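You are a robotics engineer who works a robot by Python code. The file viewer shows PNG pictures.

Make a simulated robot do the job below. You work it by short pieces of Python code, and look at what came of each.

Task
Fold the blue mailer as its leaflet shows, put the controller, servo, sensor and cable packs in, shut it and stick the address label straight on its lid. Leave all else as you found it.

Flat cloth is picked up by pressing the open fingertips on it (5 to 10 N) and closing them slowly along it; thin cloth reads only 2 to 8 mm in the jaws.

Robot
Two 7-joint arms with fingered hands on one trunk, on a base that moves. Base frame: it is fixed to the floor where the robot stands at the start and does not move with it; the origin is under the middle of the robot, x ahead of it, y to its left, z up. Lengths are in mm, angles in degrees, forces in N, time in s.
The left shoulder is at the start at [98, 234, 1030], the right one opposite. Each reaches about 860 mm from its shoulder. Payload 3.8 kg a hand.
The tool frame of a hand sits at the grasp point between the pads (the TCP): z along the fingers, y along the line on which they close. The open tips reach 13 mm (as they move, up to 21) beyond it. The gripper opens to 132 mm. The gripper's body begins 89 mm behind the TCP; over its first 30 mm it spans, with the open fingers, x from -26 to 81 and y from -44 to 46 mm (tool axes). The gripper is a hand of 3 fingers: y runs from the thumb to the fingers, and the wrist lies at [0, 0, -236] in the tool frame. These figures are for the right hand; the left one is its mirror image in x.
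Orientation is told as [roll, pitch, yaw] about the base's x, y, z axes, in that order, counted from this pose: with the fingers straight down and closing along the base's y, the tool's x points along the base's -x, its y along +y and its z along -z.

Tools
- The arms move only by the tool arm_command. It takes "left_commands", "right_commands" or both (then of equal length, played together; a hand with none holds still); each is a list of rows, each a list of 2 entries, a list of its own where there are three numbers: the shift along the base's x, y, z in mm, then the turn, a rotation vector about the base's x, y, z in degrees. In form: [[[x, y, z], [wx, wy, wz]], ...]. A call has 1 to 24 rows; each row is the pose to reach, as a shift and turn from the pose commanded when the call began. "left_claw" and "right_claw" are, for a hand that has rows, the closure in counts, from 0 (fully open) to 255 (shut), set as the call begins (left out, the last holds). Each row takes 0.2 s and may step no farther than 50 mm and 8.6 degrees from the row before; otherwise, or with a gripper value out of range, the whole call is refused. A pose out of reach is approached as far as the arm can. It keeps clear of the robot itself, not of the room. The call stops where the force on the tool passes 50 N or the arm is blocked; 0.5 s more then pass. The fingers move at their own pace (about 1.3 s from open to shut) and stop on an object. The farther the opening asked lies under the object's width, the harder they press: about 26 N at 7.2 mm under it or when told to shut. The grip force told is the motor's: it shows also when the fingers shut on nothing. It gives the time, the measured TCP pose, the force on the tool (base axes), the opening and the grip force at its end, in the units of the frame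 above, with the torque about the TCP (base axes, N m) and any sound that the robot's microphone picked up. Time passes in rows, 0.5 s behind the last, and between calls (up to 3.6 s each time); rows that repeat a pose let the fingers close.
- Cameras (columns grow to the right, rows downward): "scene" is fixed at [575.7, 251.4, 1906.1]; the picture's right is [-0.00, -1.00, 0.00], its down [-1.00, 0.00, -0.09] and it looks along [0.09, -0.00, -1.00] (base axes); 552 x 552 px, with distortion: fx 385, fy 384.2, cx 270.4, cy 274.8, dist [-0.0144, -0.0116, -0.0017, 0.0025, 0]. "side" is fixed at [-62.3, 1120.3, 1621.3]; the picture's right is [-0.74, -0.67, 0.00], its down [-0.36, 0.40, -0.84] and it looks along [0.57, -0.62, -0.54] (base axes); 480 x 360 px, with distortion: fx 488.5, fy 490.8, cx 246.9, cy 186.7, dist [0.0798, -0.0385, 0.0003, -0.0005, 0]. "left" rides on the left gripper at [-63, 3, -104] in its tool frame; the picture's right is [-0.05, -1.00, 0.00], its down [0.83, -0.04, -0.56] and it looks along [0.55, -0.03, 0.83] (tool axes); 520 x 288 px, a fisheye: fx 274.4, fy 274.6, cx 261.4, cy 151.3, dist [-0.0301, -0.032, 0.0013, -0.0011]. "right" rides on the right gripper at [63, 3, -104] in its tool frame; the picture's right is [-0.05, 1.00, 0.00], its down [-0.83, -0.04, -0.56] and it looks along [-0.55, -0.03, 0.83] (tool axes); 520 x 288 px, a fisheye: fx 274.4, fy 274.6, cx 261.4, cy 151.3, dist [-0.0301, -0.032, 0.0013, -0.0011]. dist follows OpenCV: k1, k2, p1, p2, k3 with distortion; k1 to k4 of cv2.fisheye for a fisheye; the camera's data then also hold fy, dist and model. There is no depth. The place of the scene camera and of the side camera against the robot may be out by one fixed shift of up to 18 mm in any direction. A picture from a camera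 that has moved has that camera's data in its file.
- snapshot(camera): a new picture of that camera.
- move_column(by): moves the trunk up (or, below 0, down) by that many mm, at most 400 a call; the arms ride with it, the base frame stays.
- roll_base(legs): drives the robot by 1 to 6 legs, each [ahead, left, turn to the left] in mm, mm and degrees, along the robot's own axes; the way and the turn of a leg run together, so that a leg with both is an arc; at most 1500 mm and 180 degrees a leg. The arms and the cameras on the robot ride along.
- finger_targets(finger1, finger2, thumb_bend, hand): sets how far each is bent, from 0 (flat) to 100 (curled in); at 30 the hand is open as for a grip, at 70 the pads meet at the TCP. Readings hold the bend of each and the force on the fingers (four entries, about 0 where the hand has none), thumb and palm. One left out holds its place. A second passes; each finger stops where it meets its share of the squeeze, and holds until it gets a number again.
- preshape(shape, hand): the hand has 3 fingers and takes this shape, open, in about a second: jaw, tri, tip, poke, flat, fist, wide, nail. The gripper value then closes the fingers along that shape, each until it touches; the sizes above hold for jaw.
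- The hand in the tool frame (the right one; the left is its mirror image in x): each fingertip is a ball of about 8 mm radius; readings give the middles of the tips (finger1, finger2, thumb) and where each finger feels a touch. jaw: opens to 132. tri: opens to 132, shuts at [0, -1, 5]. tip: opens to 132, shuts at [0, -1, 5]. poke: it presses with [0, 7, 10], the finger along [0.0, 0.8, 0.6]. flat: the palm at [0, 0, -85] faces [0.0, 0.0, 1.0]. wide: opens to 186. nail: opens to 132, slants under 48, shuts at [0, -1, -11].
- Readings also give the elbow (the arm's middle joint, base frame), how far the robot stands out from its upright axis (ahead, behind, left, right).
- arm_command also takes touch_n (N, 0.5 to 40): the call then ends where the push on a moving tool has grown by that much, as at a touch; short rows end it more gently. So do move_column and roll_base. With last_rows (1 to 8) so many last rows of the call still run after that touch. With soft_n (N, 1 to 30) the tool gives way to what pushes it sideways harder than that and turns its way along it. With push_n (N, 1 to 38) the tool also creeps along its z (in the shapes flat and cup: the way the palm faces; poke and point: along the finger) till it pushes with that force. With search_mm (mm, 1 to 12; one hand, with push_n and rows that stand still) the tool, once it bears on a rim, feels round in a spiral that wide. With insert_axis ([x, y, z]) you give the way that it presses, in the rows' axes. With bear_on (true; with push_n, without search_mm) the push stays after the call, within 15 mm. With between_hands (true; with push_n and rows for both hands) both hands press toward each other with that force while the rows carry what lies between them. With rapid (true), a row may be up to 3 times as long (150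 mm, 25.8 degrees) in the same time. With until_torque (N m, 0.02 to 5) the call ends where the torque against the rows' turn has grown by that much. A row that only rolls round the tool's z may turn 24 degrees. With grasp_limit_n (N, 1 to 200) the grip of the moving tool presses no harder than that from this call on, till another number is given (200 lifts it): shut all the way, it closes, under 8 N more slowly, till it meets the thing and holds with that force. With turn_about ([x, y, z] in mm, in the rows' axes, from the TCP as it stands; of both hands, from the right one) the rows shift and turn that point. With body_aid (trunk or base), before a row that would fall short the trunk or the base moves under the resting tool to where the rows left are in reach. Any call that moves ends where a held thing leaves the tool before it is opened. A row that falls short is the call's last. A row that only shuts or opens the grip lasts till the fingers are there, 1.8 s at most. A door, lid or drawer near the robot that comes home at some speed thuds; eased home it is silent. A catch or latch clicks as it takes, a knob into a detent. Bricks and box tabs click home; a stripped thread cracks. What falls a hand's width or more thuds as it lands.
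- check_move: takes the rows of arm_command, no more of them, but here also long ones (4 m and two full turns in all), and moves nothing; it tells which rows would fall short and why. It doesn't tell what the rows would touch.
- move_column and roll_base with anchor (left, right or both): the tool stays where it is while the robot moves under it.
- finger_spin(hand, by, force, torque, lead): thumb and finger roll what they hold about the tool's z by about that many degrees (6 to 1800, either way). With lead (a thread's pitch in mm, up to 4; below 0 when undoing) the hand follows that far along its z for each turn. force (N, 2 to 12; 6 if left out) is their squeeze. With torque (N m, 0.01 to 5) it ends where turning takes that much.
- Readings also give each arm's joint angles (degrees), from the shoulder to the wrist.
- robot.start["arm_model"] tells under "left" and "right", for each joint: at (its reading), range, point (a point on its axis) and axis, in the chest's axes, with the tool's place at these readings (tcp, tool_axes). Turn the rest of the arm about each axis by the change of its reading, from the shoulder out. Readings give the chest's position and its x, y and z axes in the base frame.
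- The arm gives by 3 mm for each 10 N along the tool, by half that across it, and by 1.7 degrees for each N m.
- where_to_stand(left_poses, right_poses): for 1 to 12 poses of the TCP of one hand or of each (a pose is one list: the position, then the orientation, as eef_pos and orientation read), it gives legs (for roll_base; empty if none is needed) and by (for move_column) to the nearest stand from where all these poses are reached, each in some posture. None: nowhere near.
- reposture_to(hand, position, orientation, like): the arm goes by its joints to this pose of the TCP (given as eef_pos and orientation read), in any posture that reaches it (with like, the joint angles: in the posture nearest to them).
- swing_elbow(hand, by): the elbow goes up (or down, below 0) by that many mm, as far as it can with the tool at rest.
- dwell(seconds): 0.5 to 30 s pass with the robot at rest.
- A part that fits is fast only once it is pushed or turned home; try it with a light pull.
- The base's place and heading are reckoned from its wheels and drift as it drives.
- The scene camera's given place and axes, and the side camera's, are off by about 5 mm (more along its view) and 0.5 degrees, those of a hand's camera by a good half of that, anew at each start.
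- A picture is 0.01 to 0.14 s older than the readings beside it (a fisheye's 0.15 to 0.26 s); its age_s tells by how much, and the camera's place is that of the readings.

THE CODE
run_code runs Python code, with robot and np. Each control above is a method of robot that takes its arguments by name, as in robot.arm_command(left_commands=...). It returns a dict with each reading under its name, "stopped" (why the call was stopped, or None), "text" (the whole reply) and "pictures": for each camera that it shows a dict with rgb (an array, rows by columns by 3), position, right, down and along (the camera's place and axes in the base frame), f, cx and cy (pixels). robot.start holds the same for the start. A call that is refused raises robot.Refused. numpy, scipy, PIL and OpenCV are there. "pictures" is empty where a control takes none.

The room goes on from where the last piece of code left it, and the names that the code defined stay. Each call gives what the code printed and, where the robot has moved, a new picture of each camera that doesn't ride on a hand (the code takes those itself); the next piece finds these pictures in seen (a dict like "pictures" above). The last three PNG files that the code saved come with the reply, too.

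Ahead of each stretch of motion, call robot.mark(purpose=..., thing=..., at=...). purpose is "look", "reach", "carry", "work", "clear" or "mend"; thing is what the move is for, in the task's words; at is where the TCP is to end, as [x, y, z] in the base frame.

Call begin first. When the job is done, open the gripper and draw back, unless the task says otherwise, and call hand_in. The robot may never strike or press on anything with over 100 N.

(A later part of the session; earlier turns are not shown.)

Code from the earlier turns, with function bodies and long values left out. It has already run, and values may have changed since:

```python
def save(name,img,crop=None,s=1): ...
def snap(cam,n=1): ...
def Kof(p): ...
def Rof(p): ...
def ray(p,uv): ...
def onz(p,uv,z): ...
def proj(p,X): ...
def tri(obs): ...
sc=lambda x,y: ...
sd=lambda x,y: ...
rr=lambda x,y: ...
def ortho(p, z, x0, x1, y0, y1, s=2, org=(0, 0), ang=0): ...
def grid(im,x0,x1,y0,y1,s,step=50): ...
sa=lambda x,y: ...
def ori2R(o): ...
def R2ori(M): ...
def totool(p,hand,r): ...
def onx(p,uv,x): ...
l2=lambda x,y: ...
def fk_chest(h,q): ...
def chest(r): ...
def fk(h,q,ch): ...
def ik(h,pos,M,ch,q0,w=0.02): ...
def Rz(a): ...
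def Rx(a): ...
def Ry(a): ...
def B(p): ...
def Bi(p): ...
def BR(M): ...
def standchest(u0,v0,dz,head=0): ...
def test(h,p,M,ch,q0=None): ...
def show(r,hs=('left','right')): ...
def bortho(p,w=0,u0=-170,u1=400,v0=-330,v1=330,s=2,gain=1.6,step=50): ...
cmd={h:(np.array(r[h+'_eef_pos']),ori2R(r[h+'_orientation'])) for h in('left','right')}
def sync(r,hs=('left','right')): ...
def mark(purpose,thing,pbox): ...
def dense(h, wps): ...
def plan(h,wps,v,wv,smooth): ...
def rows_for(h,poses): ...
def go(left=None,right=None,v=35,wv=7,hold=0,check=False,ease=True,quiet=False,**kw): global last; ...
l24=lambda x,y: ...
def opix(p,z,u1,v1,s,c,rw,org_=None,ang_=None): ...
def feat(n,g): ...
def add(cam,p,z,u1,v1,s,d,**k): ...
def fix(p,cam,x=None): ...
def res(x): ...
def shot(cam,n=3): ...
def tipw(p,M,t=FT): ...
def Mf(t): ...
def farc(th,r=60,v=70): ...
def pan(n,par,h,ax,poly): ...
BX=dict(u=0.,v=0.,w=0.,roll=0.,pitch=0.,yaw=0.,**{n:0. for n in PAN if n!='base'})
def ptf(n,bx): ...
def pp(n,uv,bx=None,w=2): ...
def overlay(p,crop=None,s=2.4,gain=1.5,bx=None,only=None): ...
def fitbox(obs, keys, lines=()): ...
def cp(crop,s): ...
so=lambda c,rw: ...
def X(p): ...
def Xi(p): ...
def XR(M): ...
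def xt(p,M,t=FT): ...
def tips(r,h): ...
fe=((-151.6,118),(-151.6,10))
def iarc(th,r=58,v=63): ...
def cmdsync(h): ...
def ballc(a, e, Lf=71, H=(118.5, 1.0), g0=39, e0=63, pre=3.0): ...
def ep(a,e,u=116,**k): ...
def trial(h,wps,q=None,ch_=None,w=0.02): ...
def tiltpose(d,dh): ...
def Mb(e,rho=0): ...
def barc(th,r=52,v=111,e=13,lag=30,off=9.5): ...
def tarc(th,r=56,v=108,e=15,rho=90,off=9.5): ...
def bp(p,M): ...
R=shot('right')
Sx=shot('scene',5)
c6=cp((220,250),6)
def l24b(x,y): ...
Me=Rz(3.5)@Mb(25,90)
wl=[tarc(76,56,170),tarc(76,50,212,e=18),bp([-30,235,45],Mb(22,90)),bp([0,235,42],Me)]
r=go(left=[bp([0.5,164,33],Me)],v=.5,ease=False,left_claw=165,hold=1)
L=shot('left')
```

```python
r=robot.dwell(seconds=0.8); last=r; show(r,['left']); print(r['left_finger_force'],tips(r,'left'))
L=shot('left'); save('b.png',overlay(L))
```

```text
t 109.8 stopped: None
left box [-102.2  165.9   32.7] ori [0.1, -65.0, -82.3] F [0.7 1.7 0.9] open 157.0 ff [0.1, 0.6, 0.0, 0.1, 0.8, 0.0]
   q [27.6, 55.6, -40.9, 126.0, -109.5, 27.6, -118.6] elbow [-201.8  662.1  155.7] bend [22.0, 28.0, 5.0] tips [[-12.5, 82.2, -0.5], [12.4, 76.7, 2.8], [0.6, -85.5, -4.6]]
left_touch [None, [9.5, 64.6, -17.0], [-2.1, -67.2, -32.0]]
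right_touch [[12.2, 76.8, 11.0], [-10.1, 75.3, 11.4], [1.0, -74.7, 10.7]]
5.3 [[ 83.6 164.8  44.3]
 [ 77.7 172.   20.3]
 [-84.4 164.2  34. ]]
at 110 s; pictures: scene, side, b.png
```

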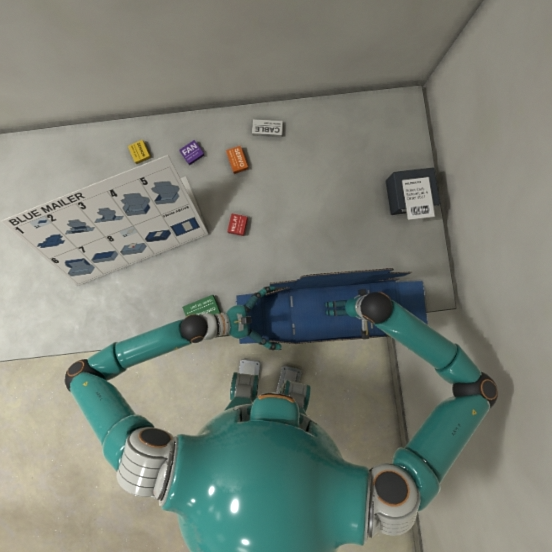

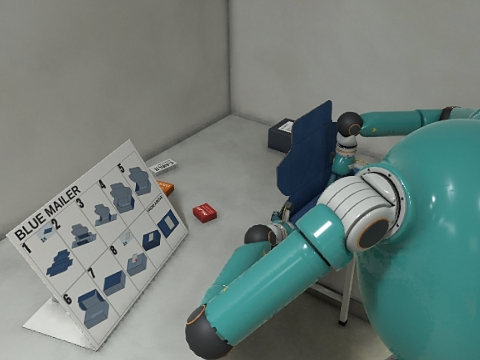

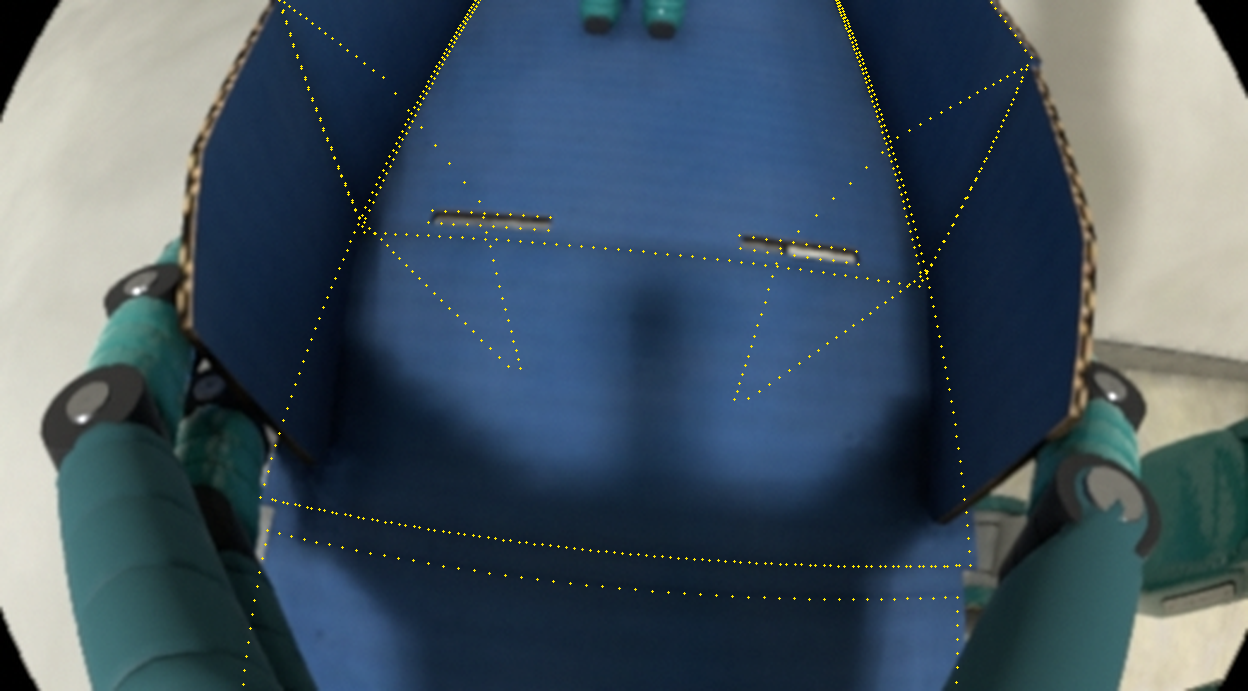

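```python
r=robot.finger_targets(finger1=50,finger2=50,thumb_bend=50,hand='left'); last=r; show(r,['left']); print(r['left_finger_force'],tips(r,'left'))
L=shot('left'); save('b.png',overlay(L))
```

```text
t 111.0 stopped: None
left box [-100.8  167.5   32.5] ori [0.1, -64.9, -81.8] F [5.1 2.4 0.2] open 126.3 ff [6.8, 0.0, 0.0, 0.0, 0.7, 0.0]
   q [27.4, 55.5, -40.6, 125.9, -109.9, 27.6, -118.1] elbow [-201.6  661.5  154.8] bend [44.0, 33.0, 21.0] tips [[-12.1, 51.6, 8.8], [11.5, 69.2, 4.5], [0.8, -89.7, -3.6]]
left_touch [[-11.7, 46.0, 10.0], None, [-2.0, -65.1, -26.9]]
right_touch [[12.3, 73.5, 11.6], [-11.6, 74.6, 11.6], [-0.5, -74.8, 10.3]]
3.9 [[ 54.9 156.9  39.8]
 [ 71.6 172.   20.2]
 [-87.2 164.1  33.2]]
at 111 s; pictures: scene, side, b.png
```

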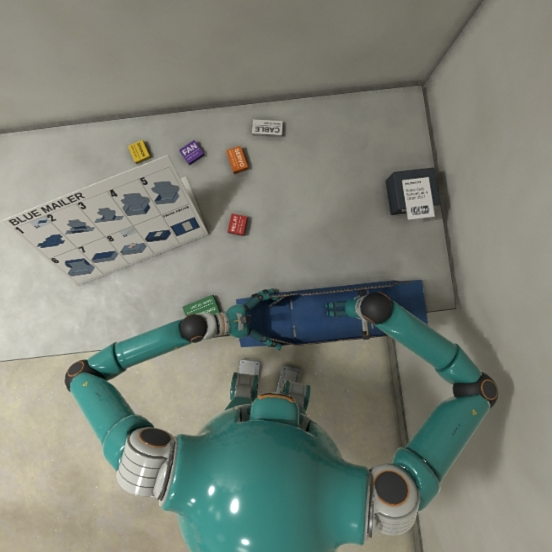

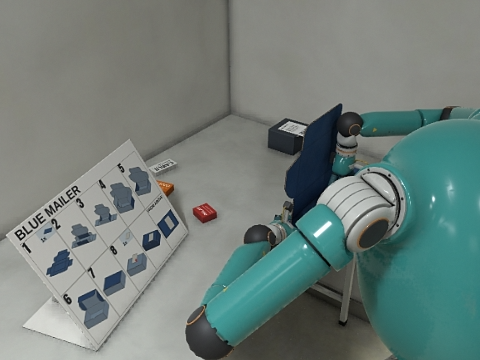

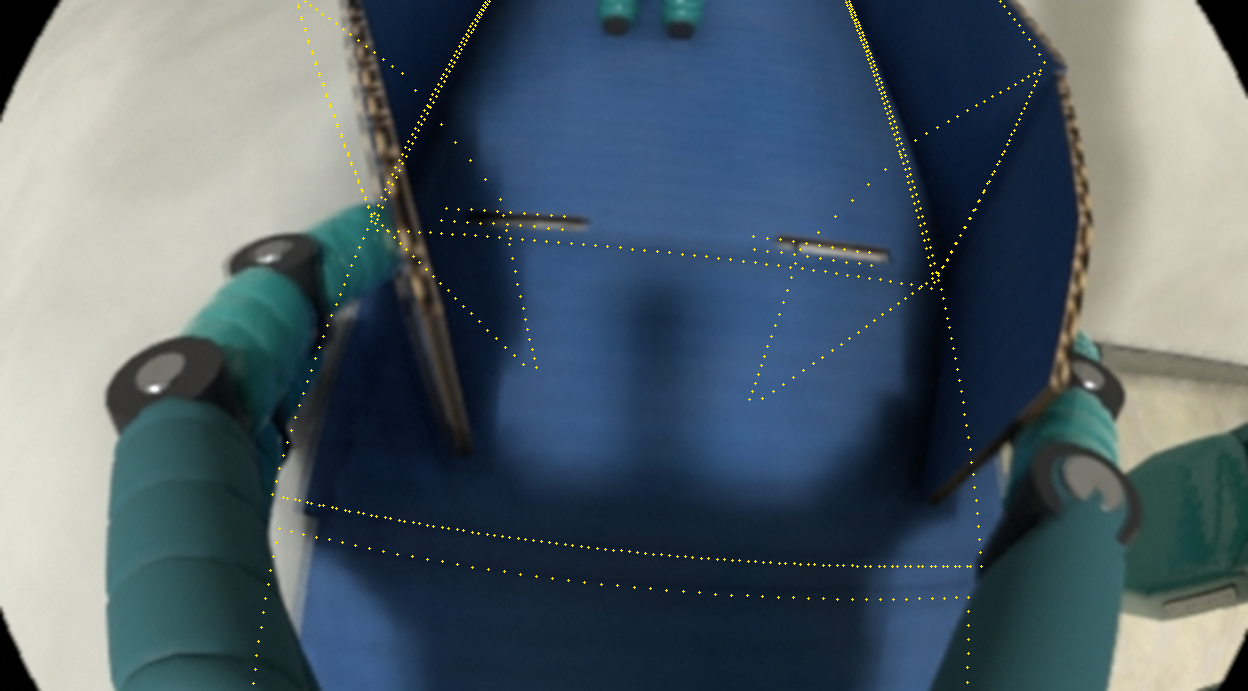

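```python
mark('mend','blue mailer',Bi(cmd['left'][0]))
r=robot.finger_targets(finger1=24,finger2=24,thumb_bend=20,hand='left'); last=r; show(r); print(r['left_finger_force'],tips(r,'left'))
L=shot('left'); BX.update(feL=10,beL=10); save('b.png',overlay(L)); Sx=shot('scene',4); save('a.png',overlay(Sx,(220,250,440,370),6,1.3))
```

```text
t 112.7 stopped: None
left box [-102.8  166.1   32.5] ori [-0.3, -64.8, -82.2] F [-3.   0.3 -0.3] open 135.5 ff [0.1, 0.0, 0.0, 0.1, 2.3, 0.0]
   q [27.6, 55.6, -41.0, 126.0, -109.3, 27.7, -118.6] elbow [-200.8  663.4  156.9] bend [27.0, 24.0, 30.0] tips [[-11.8, 76.8, 4.8], [12.1, 80.4, 2.8], [0.0, -73.4, 5.2]]
right box [-99.5 -62.4  14.1] ori [0.1, -0.5, 6.0] F [-1.9 -1.1 19.1] open 131.5 ff [5.7, 5.3, 0.0, 0.0, 7.9, 0.0]
   q [63.1, 55.3, -50.2, 113.4, -111.8, 94.4, 139.2] elbow [-317.6 -267.3  236.8] bend [30.0, 30.0, 30.0] tips [[11.1, 73.8, 5.4], [-12.2, 73.5, 5.2], [0.0, -74.5, 3.8]]
left_touch [None, None, [-0.6, -67.1, 8.2]]
right_touch [[13.0, 76.6, 11.3], [-10.6, 76.0, 11.1], [0.1, -76.5, 10.7]]
1.8 [[ 77.9 159.8  41. ]
 [ 80.8 172.   20.2]
 [-72.4 156.4  30.4]]
at 113 s; pictures: scene, side, b.png, a.png
```

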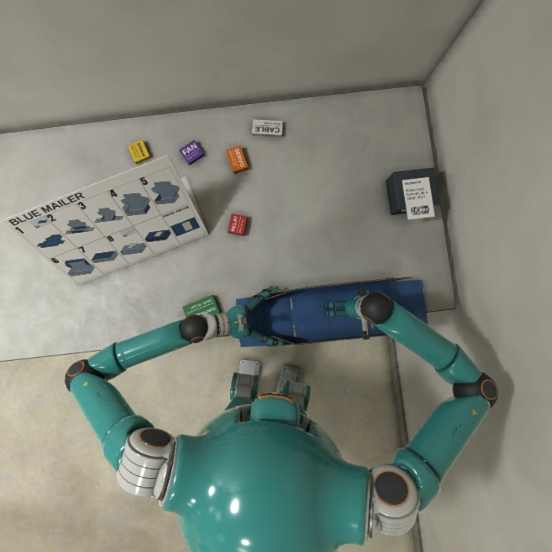

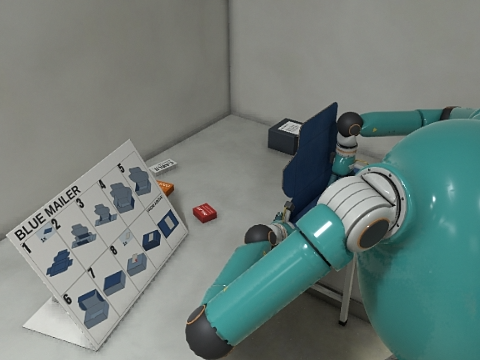

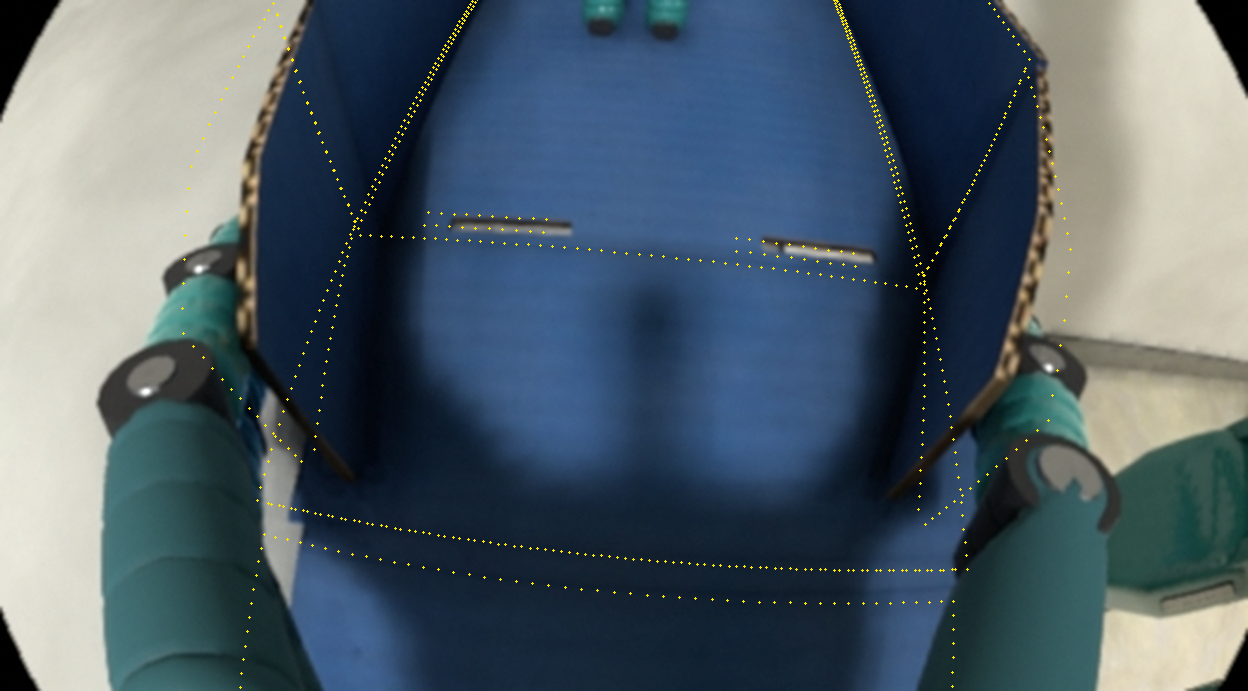

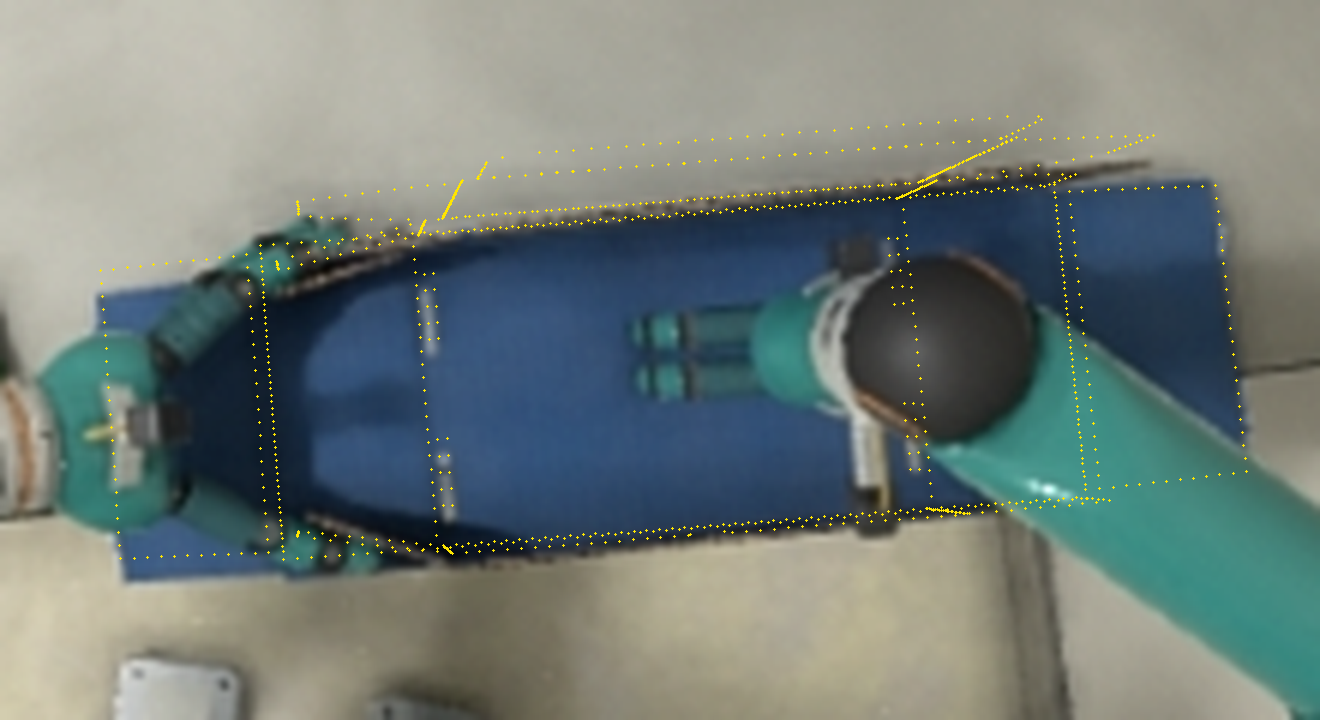

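```python
BX.update(back=93,front=92)
fitbox([(L,'base',(56.7,114.3),l24(450,224)),(L,'base',(24.5,114.3),l24(572,229)),(L,'base',(-24.5,114.3),l24(761,244)),(L,'base',(-56.7,114.3),l24(876,257)),(L,'base',(77,196),l24(289,520)),
 (Sx,'inL',(70.4,275.2),c6(95,296)),(Sx,'inL',(-70.4,275.2),c6(122,583)),(Sx,'inR',(70.4,-275.2),c6(1214,177))],['u','v','yaw'])
wl=[bp([0,205,36],Me),bp([20,222,40],Mb(22,82)),bp([52,222,42],Mb(18,75))]
mark('reach','blue mailer',wl[-1][0])
r=go(left=wl[:1],v=20,quiet=True)
r=go(left=wl[1:],v=11,wv=4,left_claw=173,hold=2); print(tips(r,'left'))
BX.update(feL=0,beL=0)
L=shot('left'); save('b.png',overlay(L))
```

```text
{'u': -112.2, 'v': 1.2, 'yaw': -0.1} res [-0.5  0.2 -0.4  0.3  0.4  0.3  0.3  0.2  0.3 -0.9  0.5 -0.2  0.8 -0.1 -0.8 -0.4]
t 116.1 stopped: None
left box [-60.  224.5  42.5] ori [-38.1, -66.7, -43.3] F [-0.3 -0.9 -0.1] open 59.6 ff [0.0, 0.0, 0.0, 0.0, 0.0, 0.0]
   q [21.5, 60.7, -31.3, 116.8, -62.1, 29.8, -149.6] elbow [-217.7  691.7  174.3] bend [52.0, 52.0, 52.0] tips [[-12.4, 37.5, 4.7], [11.7, 37.7, 5.5], [0.1, -39.4, 4.6]]
right_touch [[12.7, 75.0, 12.1], [-10.6, 74.3, 12.0], [-0.2, -75.1, 11.2]]
[[ 91.2 218.1  43.3]
 [ 85.2 224.6  20.8]
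 [ 13.7 215.9  50.6]]
at 116 s; pictures: scene, side, b.png
```

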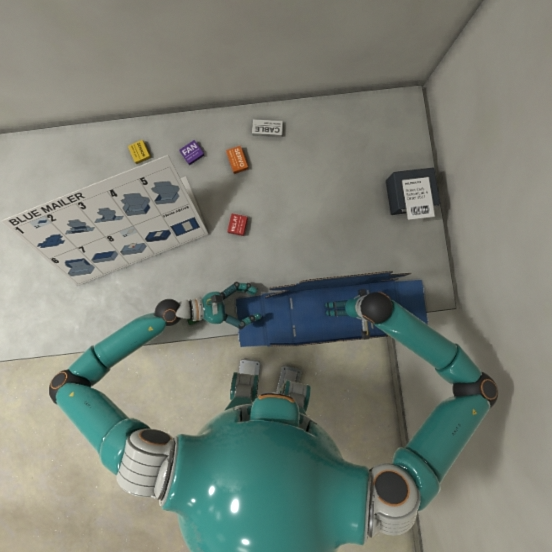

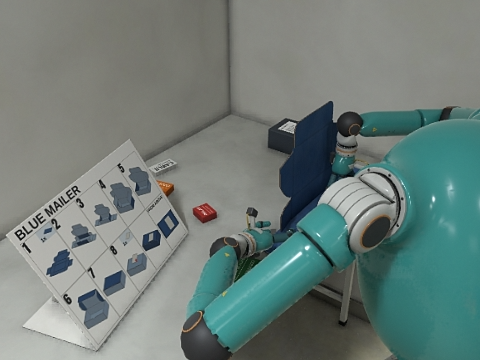

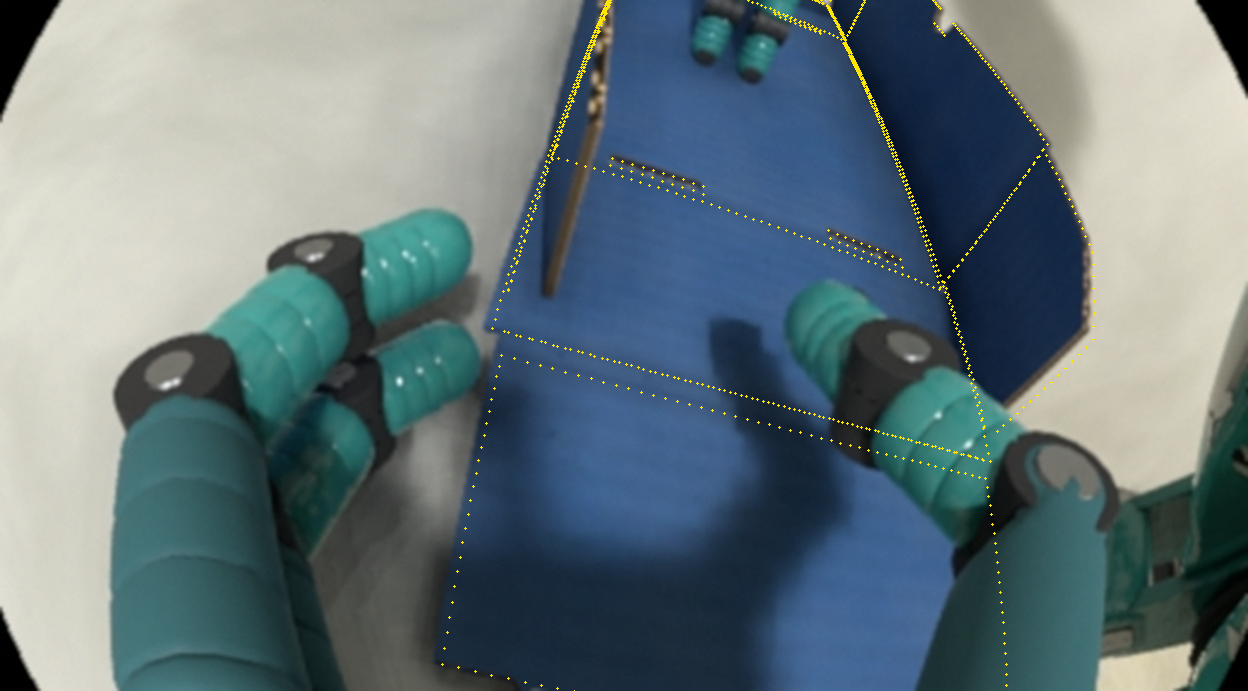

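```python
F2=np.array([11.7,37.7,5.5]); TJ=np.array([.1,-39.4,4.6])
def earc(a,r,w,s=1,side=1,off=9.5):
    A=np.radians(a); return [s*(77-r*np.sin(A)+off*np.cos(A)),side*(118+r*np.cos(A)+off*np.sin(A)),w]
Mk=Mb(18,75)
wl=[xt([86,196,16],Mk,F2),xt(earc(2,60,15),Mk,F2)]
wl2=[xt(earc(a,r_,w),Mk,F2) for a,r_,w in((15,59,15.5),(30,58,17),(45,56,19),(60,50,20),(75,44,21),(90,41,21))]
mark('work','blue mailer',wl2[-1][0])
r=go(left=wl,v=16,quiet=True)
r=go(left=wl2,v=9,hold=1); print(tips(r,'left'))
BX.update(beL=92,back=88)
L=shot('left'); save('b.png',overlay(L))
```

```text
t 120.1 stopped: None
left box [-109.8  128.    42.5] ori [-38.0, -66.8, -43.3] F [0.4 1.  1.2] open 60.3 ff [1.2, 0.0, 0.1, 0.0, 0.0, 0.0]
   q [36.7, 55.4, -53.3, 122.5, -106.4, 14.7, -105.2] elbow [-166.2  641.   162.9] bend [52.0, 52.0, 52.0] tips [[-11.8, 38.2, 5.5], [11.7, 37.7, 5.5], [-0.5, -40.6, 4.0]]
left_touch [[-16.3, 39.3, 14.6], None, None]
right_touch [[12.2, 77.3, 11.3], [-11.0, 74.6, 10.7], [0.6, -75.7, 10.2]]
[[ 42.1 121.1  42.4]
 [ 35.6 128.1  20.9]
 [-37.  119.6  51.6]]
at 120 s; pictures: scene, side, b.png
```

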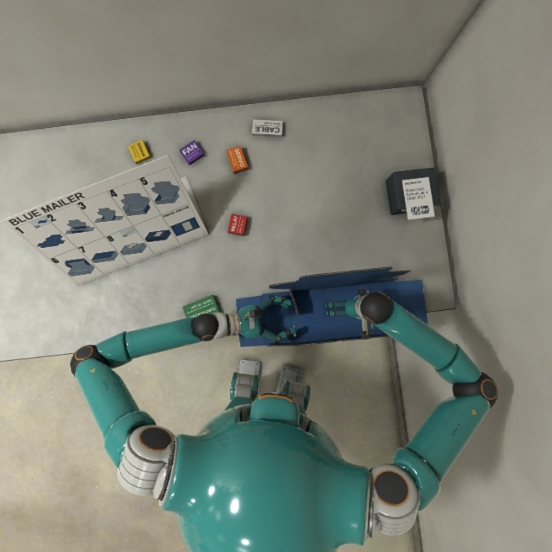

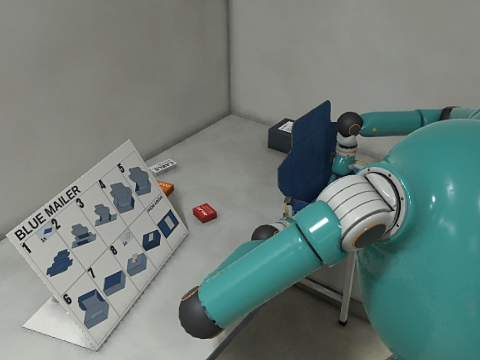

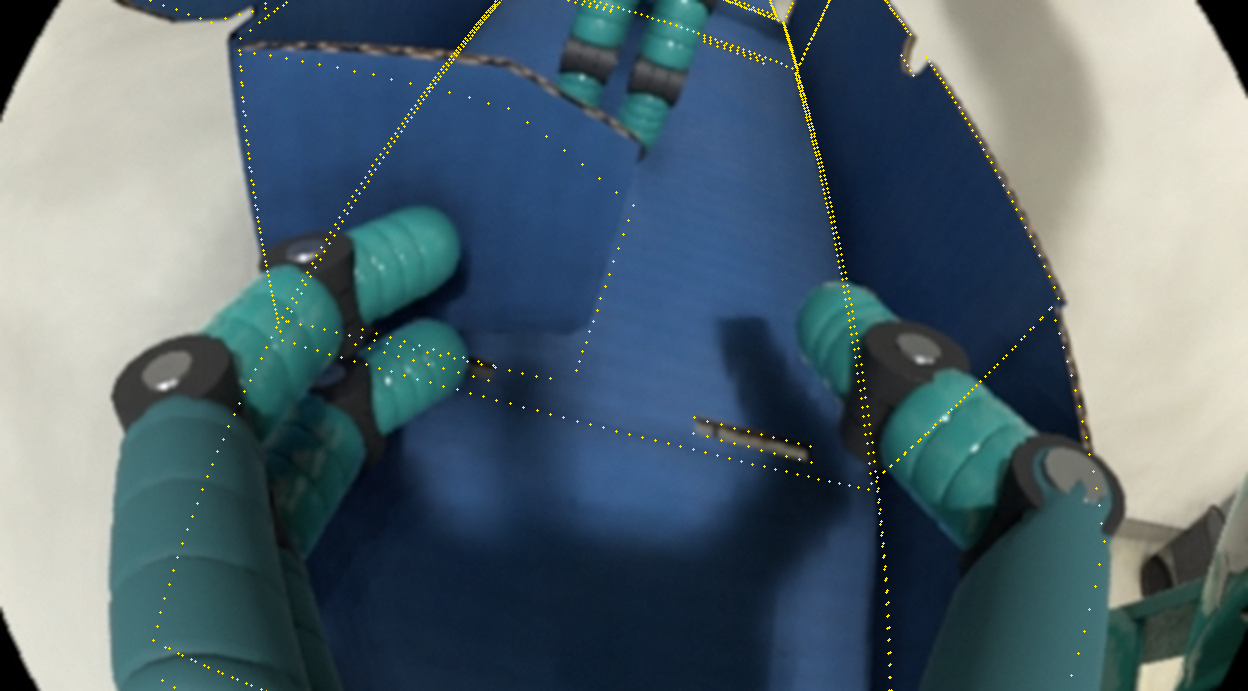

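```python
Mk2=Mb(18,98); Mk3=Rz(2.7)@Mb(18,90)
wl=[bp([2,170,40],Mb(18,80)),bp([-5,210,32],Mb(18,90)),xt([-88,203,17],Mk2,TJ),xt(earc(0,60,16,-1),Mk2,TJ)]
wl2=[xt(earc(a,r_,w,-1),Mb(18,ro),TJ) for a,r_,w,ro in((15,59,16.5,98),(30,58,18,97),(45,56,20,96),(60,50,22,94))]+[xt([-34,135,25],Mk3,TJ),xt([-38.5,115,27],Mk3,TJ),xt([-38.5,97,28],Mk3,TJ)]
go(left=wl+wl2,check=True)
mark('reach','blue mailer',wl[-1][0])
r=go(left=wl,v=22,quiet=True)
mark('work','blue mailer',wl2[-1][0])
r=go(left=wl2,v=10,hold=2); print(tips(r,'left'))
BX.update(beL=131,feL=131)
L=shot('left'); a=overlay(L)
mark('clear','blue mailer',X([0,175,45]))
r=go(left=[bp([0,130,32],Mk3),bp([0,175,45],Mk3)],v=18,hold=1)
BX.update(beL=90,feL=90)
L=shot('left'); save('b.png',np.vstack([a,overlay(L)]))
```

```text
every row is in reach
left fingertips at the last pose, as now bent (base frame): [[587.0, 183.0, 819.0], [585.0, 191.0, 796.0], [509.0, 176.0, 808.0]]
t 125.8 stopped: None
left box [-110.9  104.5   28.4] ori [1.0, -71.7, -82.2] F [0.3 2.3 0.3] open 59.9 ff [0.9, 0.0, 0.1, 0.1, 1.1, 0.0]
   q [28.7, 43.5, -44.1, 120.4, -116.5, 24.6, -118.8] elbow [-210.6  612.4  110.5] bend [52.0, 52.0, 52.0] tips [[-12.4, 36.8, 6.5], [11.7, 37.7, 5.5], [0.6, -39.2, 4.6]]
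left_touch [[-15.9, 38.7, 15.6], None, [-4.7, -42.8, 13.8]]
right_touch [[12.3, 76.8, 10.5], [-10.4, 73.8, 11.2], [-0.5, -76.0, 11.2]]
[[ 38.3  94.8  38.3]
 [ 39.  103.3  15.8]
 [-37.8  97.4  26.2]]
t 127.5 stopped: None
left box [-111.9  176.8   46.4] ori [1.0, -71.6, -82.2] F [ 0.7 -0.5  0.3] open 59.7 ff [0.0, 0.0, 0.0, 0.1, 0.0, 0.0]
   q [26.4, 60.8, -45.5, 126.9, -96.7, 14.6, -131.6] elbow [-204.6  680.9  175.3] bend [52.0, 52.0, 52.0] tips [[-11.9, 37.7, 4.5], [12.1, 37.6, 5.4], [0.6, -39.2, 4.6]]
right_touch [[13.0, 75.6, 11.8], [-11.0, 75.5, 10.5], [0.7, -76.4, 11.3]]
at 127 s; pictures: scene, side, b.png
```

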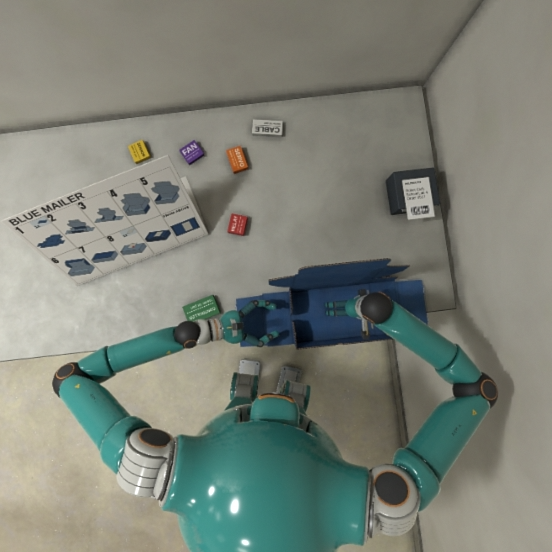

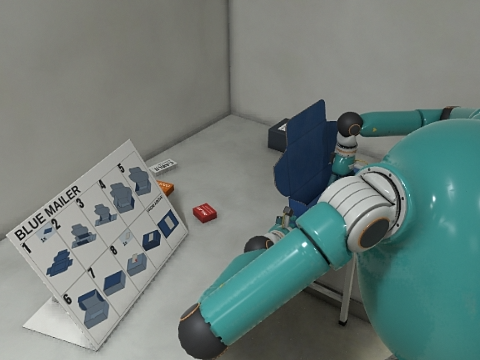

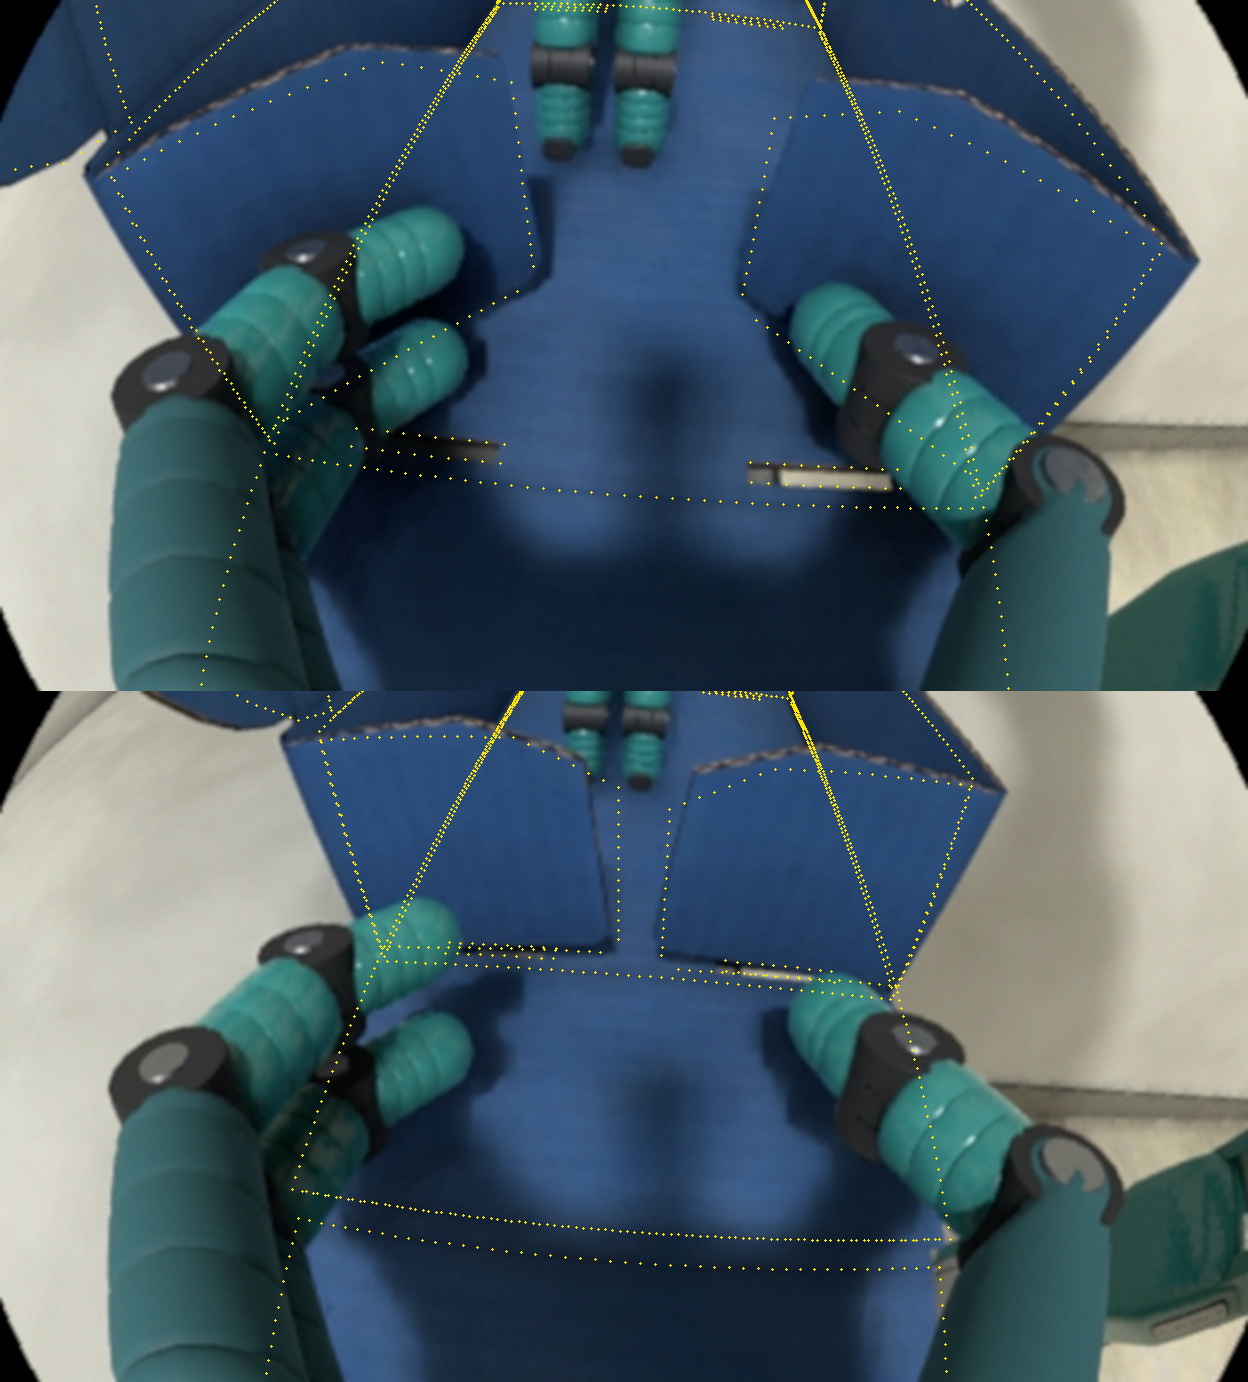

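```python
fitbox([(L,'beL',(149,118),l24b(287,741)),(L,'beL',(132,189),l24b(586,763)),(L,'beL',(145,166),l24b(455,718)),(L,'feL',(-149,118),l24b(1000,790)),(L,'feL',(-132,189),l24b(693,771)),(L,'feL',(-145,166),l24b(818,746))],['back','front','beL','feL'])
FM=np.array([0,37.7,5.])
def sarc(al,r=141,u=-62,off=9.5,side=1):
    a=np.radians(al); return [u,side*(121+r*np.cos(a)+off*np.sin(a)),.5+r*np.sin(a)-off*np.cos(a)]
w0=[bp([-10,230,70],Mb(28,65)),bp([-45,275,75],Mb(42,25)),xt([-62,305,35],Mb(50,0),FM),xt([-63,303,-22],Mb(50,0),FM),xt([-63,262,-24],Mb(50,0),FM)]
w1=[xt(sarc(al,r_,u),Mb(e),FM) for al,r_,u,e in((0,141,-63,50),(10,141,-62,50),(25,140,-55,52),(40,140,-45,55),(55,139,-38,58),(70,138,-33,62),(85,137,-30,66),(97,137,-30,68))]
go(left=w0+w1,check=True); ch=chest(last); trial('left',w0+w1[::2])
```

```text
{'back': 80.1, 'front': 85.3, 'beL': 85.7, 'feL': 94.5} res [ 0.2  2.9 -4.  -0.5  3.2  1.9 -0.   1.9  3.9  0.1 -2.1  0.3]
left hand would fall short: row 9, 10, 11, 12, 13 (row 9: joint 4 at its end (1 is at the shoulder); short by 6.0 mm and 5.0 degrees; the last pose is in reach with the trunk moved by -350.0 mm; with body_aid the robot looks for a place from which the rows are in reach)
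left fingertips at the last pose, as now bent (base frame): [[487.0, 379.0, 819.0], [463.0, 378.0, 817.0], [470.0, 322.0, 870.0]]
left hand would fall short: row 1, 2, 3, 5, 6, 7, 8, 9, 10 (row 1: joint 4 at its end (1 is at the shoulder); short by 56.0 mm and 41.0 degrees; another posture of the arm reaches the last pose; with body_aid the robot looks for a place from which the rows are in reach)
left fingertips at the last pose, as now bent (base frame): [[528.0, 195.0, 917.0], [504.0, 191.0, 917.0], [524.0, 123.0, 947.0]]
left [-122.  231.   70.] [ 24.  73. -37. 136. -97.  23. -97.] 0.0 wrist [-121.  440.  181.] elbow [-206.  721.  240.]
left [-157.  276.   75.] [   5.   42.   -1.  144. -106.   76.  -57.] 9.1 wrist [-144.  455.  227.] elbow [-318.  668.  111.]
left [-174.  281.   63.] [   9.   32.   -0.  144. -112.   94.  -32.] 22.9 wrist [-142.  437.  230.] elbow [-321.  619.   75.]
left [-175.  279.    6.] [   0.   29.   -7.  144. -125.   86.  -38.] 0.0 wrist [-174.  431.  187.] elbow [-375.  622.   75.]
left [-175.  238.    4.] [   5.   25.  -14.  142. -133.   88.  -34.] 0.0 wrist [-174.  390.  185.] elbow [-357.  589.   57.]
left [-175.  238.   19.] [   6.   18.  -10.  144. -133.   96.  -36.] 0.2 wrist [-174.  390.  200.] elbow [-367.  558.   45.]
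left [-167.  227.   78.] [  21.   11.   -5.  144. -128.  115.  -28.] 18.1 wrist [-141.  368.  258.] elbow [-298.  491.   36.]
left [-150.  180.  133.] [  45.   22.  -20.  144. -122.  115.    3.] 2.0 wrist [-147.  304.  334.] elbow [-158.  481.   93.]
left [-142.  111.  156.] [  65.   20.  -33.  131. -120.  115.   16.] 0.0 wrist [-142.  207.  372.] elbow [-90. 410. 158.]
at 127 s; pictures: scene, side
```

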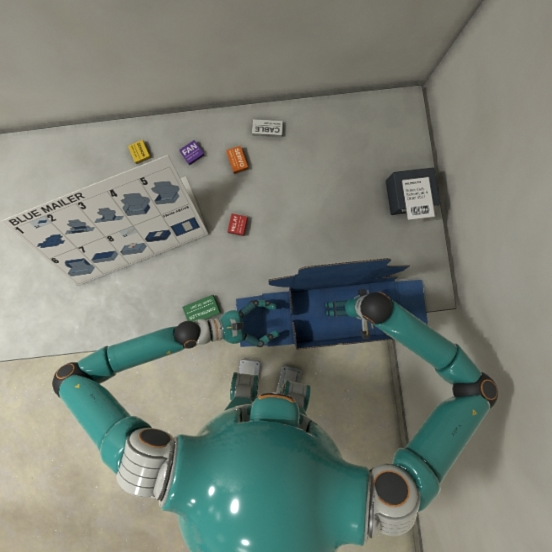

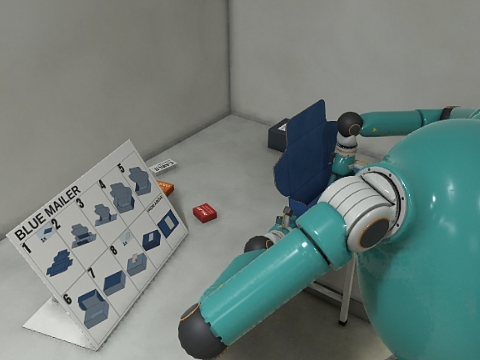

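```python
c2=(ch[0]+Rz(-9.7)@[-110,0,0],ch[1]); trial('left',w0+w1[::2],q=np.array([50,55,-50,100,-100,40,-60.]),ch_=c2)
mark('reach','blue mailer',[-218,207,46])
r=robot.roll_base(legs=[[-110,0,0]],anchor='right'); last=r; sync(r); show(r); print(r['robot x, y, heading'])
R=shot('right'); L=shot('left'); save('b.png',np.vstack([overlay(R),overlay(L)])); Sx=shot('scene',4); save('a.png',overlay(Sx,(220,250,440,370),6,1.3))
```

```text
left [-122.  231.   70.] [  35.   61.  -32.  116.  -83.   38. -110.] 0.0 wrist [-121.  440.  181.] elbow [-272.  698.  194.]
left [-157.  276.   75.] [ 34.  70. -30. 128. -95.  47. -51.] 0.0 wrist [-156.  452.  233.] elbow [-275.  726.  237.]
left [-174.  281.   63.] [  36.   68.  -31.  132. -104.   57.  -16.] 0.0 wrist [-173.  433.  244.] elbow [-267.  716.  228.]
left [-175.  279.    6.] [  33.   63.  -36.  127. -110.   53.  -21.] 0.0 wrist [-174.  430.  187.] elbow [-281.  710.  200.]
left [-175.  238.    4.] [  38.   56.  -39.  125. -116.   57.  -16.] 0.0 wrist [-174.  390.  185.] elbow [-264.  674.  174.]
left [-175.  238.   19.] [  39.   57.  -38.  127. -115.   58.  -14.] 0.0 wrist [-174.  389.  200.] elbow [-260.  675.  180.]
left [-167.  227.   78.] [  48.   57.  -36.  130. -110.   66.   -7.] 0.0 wrist [-167.  372.  264.] elbow [-226.  659.  204.]
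left [-150.  180.  133.] [  65.   50.  -39.  124. -106.   79.    2.] 0.0 wrist [-150.  306.  334.] elbow [-169.  586.  232.]
left [-142.  111.  156.] [  80.   37.  -46.  110. -106.   89.    6.] 0.0 wrist [-142.  207.  372.] elbow [-137.  486.  263.]
t 130.7 stopped: None
left box [-217.9  207.9   46.4] ori [1.0, -71.8, -82.1] F [ 0.3 -1.3  0.3] open 59.3 ff [0.0, 0.1, 0.0, 0.0, 0.0, 0.0]
   q [26.4, 60.8, -45.5, 126.9, -96.7, 14.7, -131.6] elbow [-311.5  714.3  176.6] bend [52.0, 52.0, 52.0] tips [[-11.9, 37.7, 4.5], [12.1, 37.6, 5.4], [0.6, -39.2, 4.6]]
right box [-100.   -62.3   14.2] ori [-0.1, -0.3, 5.8] F [-3.2 -2.  17.3] open 131.8 ff [4.4, 4.5, 0.1, 0.1, 8.1, 0.0]
   q [72.5, 46.6, -51.4, 85.8, -111.5, 92.4, 123.3] elbow [-364.6 -198.6  246.4] bend [30.0, 30.0, 29.0] tips [[11.6, 74.1, 4.8], [-12.7, 74.3, 5.8], [-0.6, -74.3, 5.2]]
right_touch [[11.4, 75.8, 11.2], [-11.8, 74.9, 10.9], [0.3, -74.0, 10.7]]
[73.3, 292.1, -9.8]
at 131 s; pictures: scene, side, b.png, a.png
```

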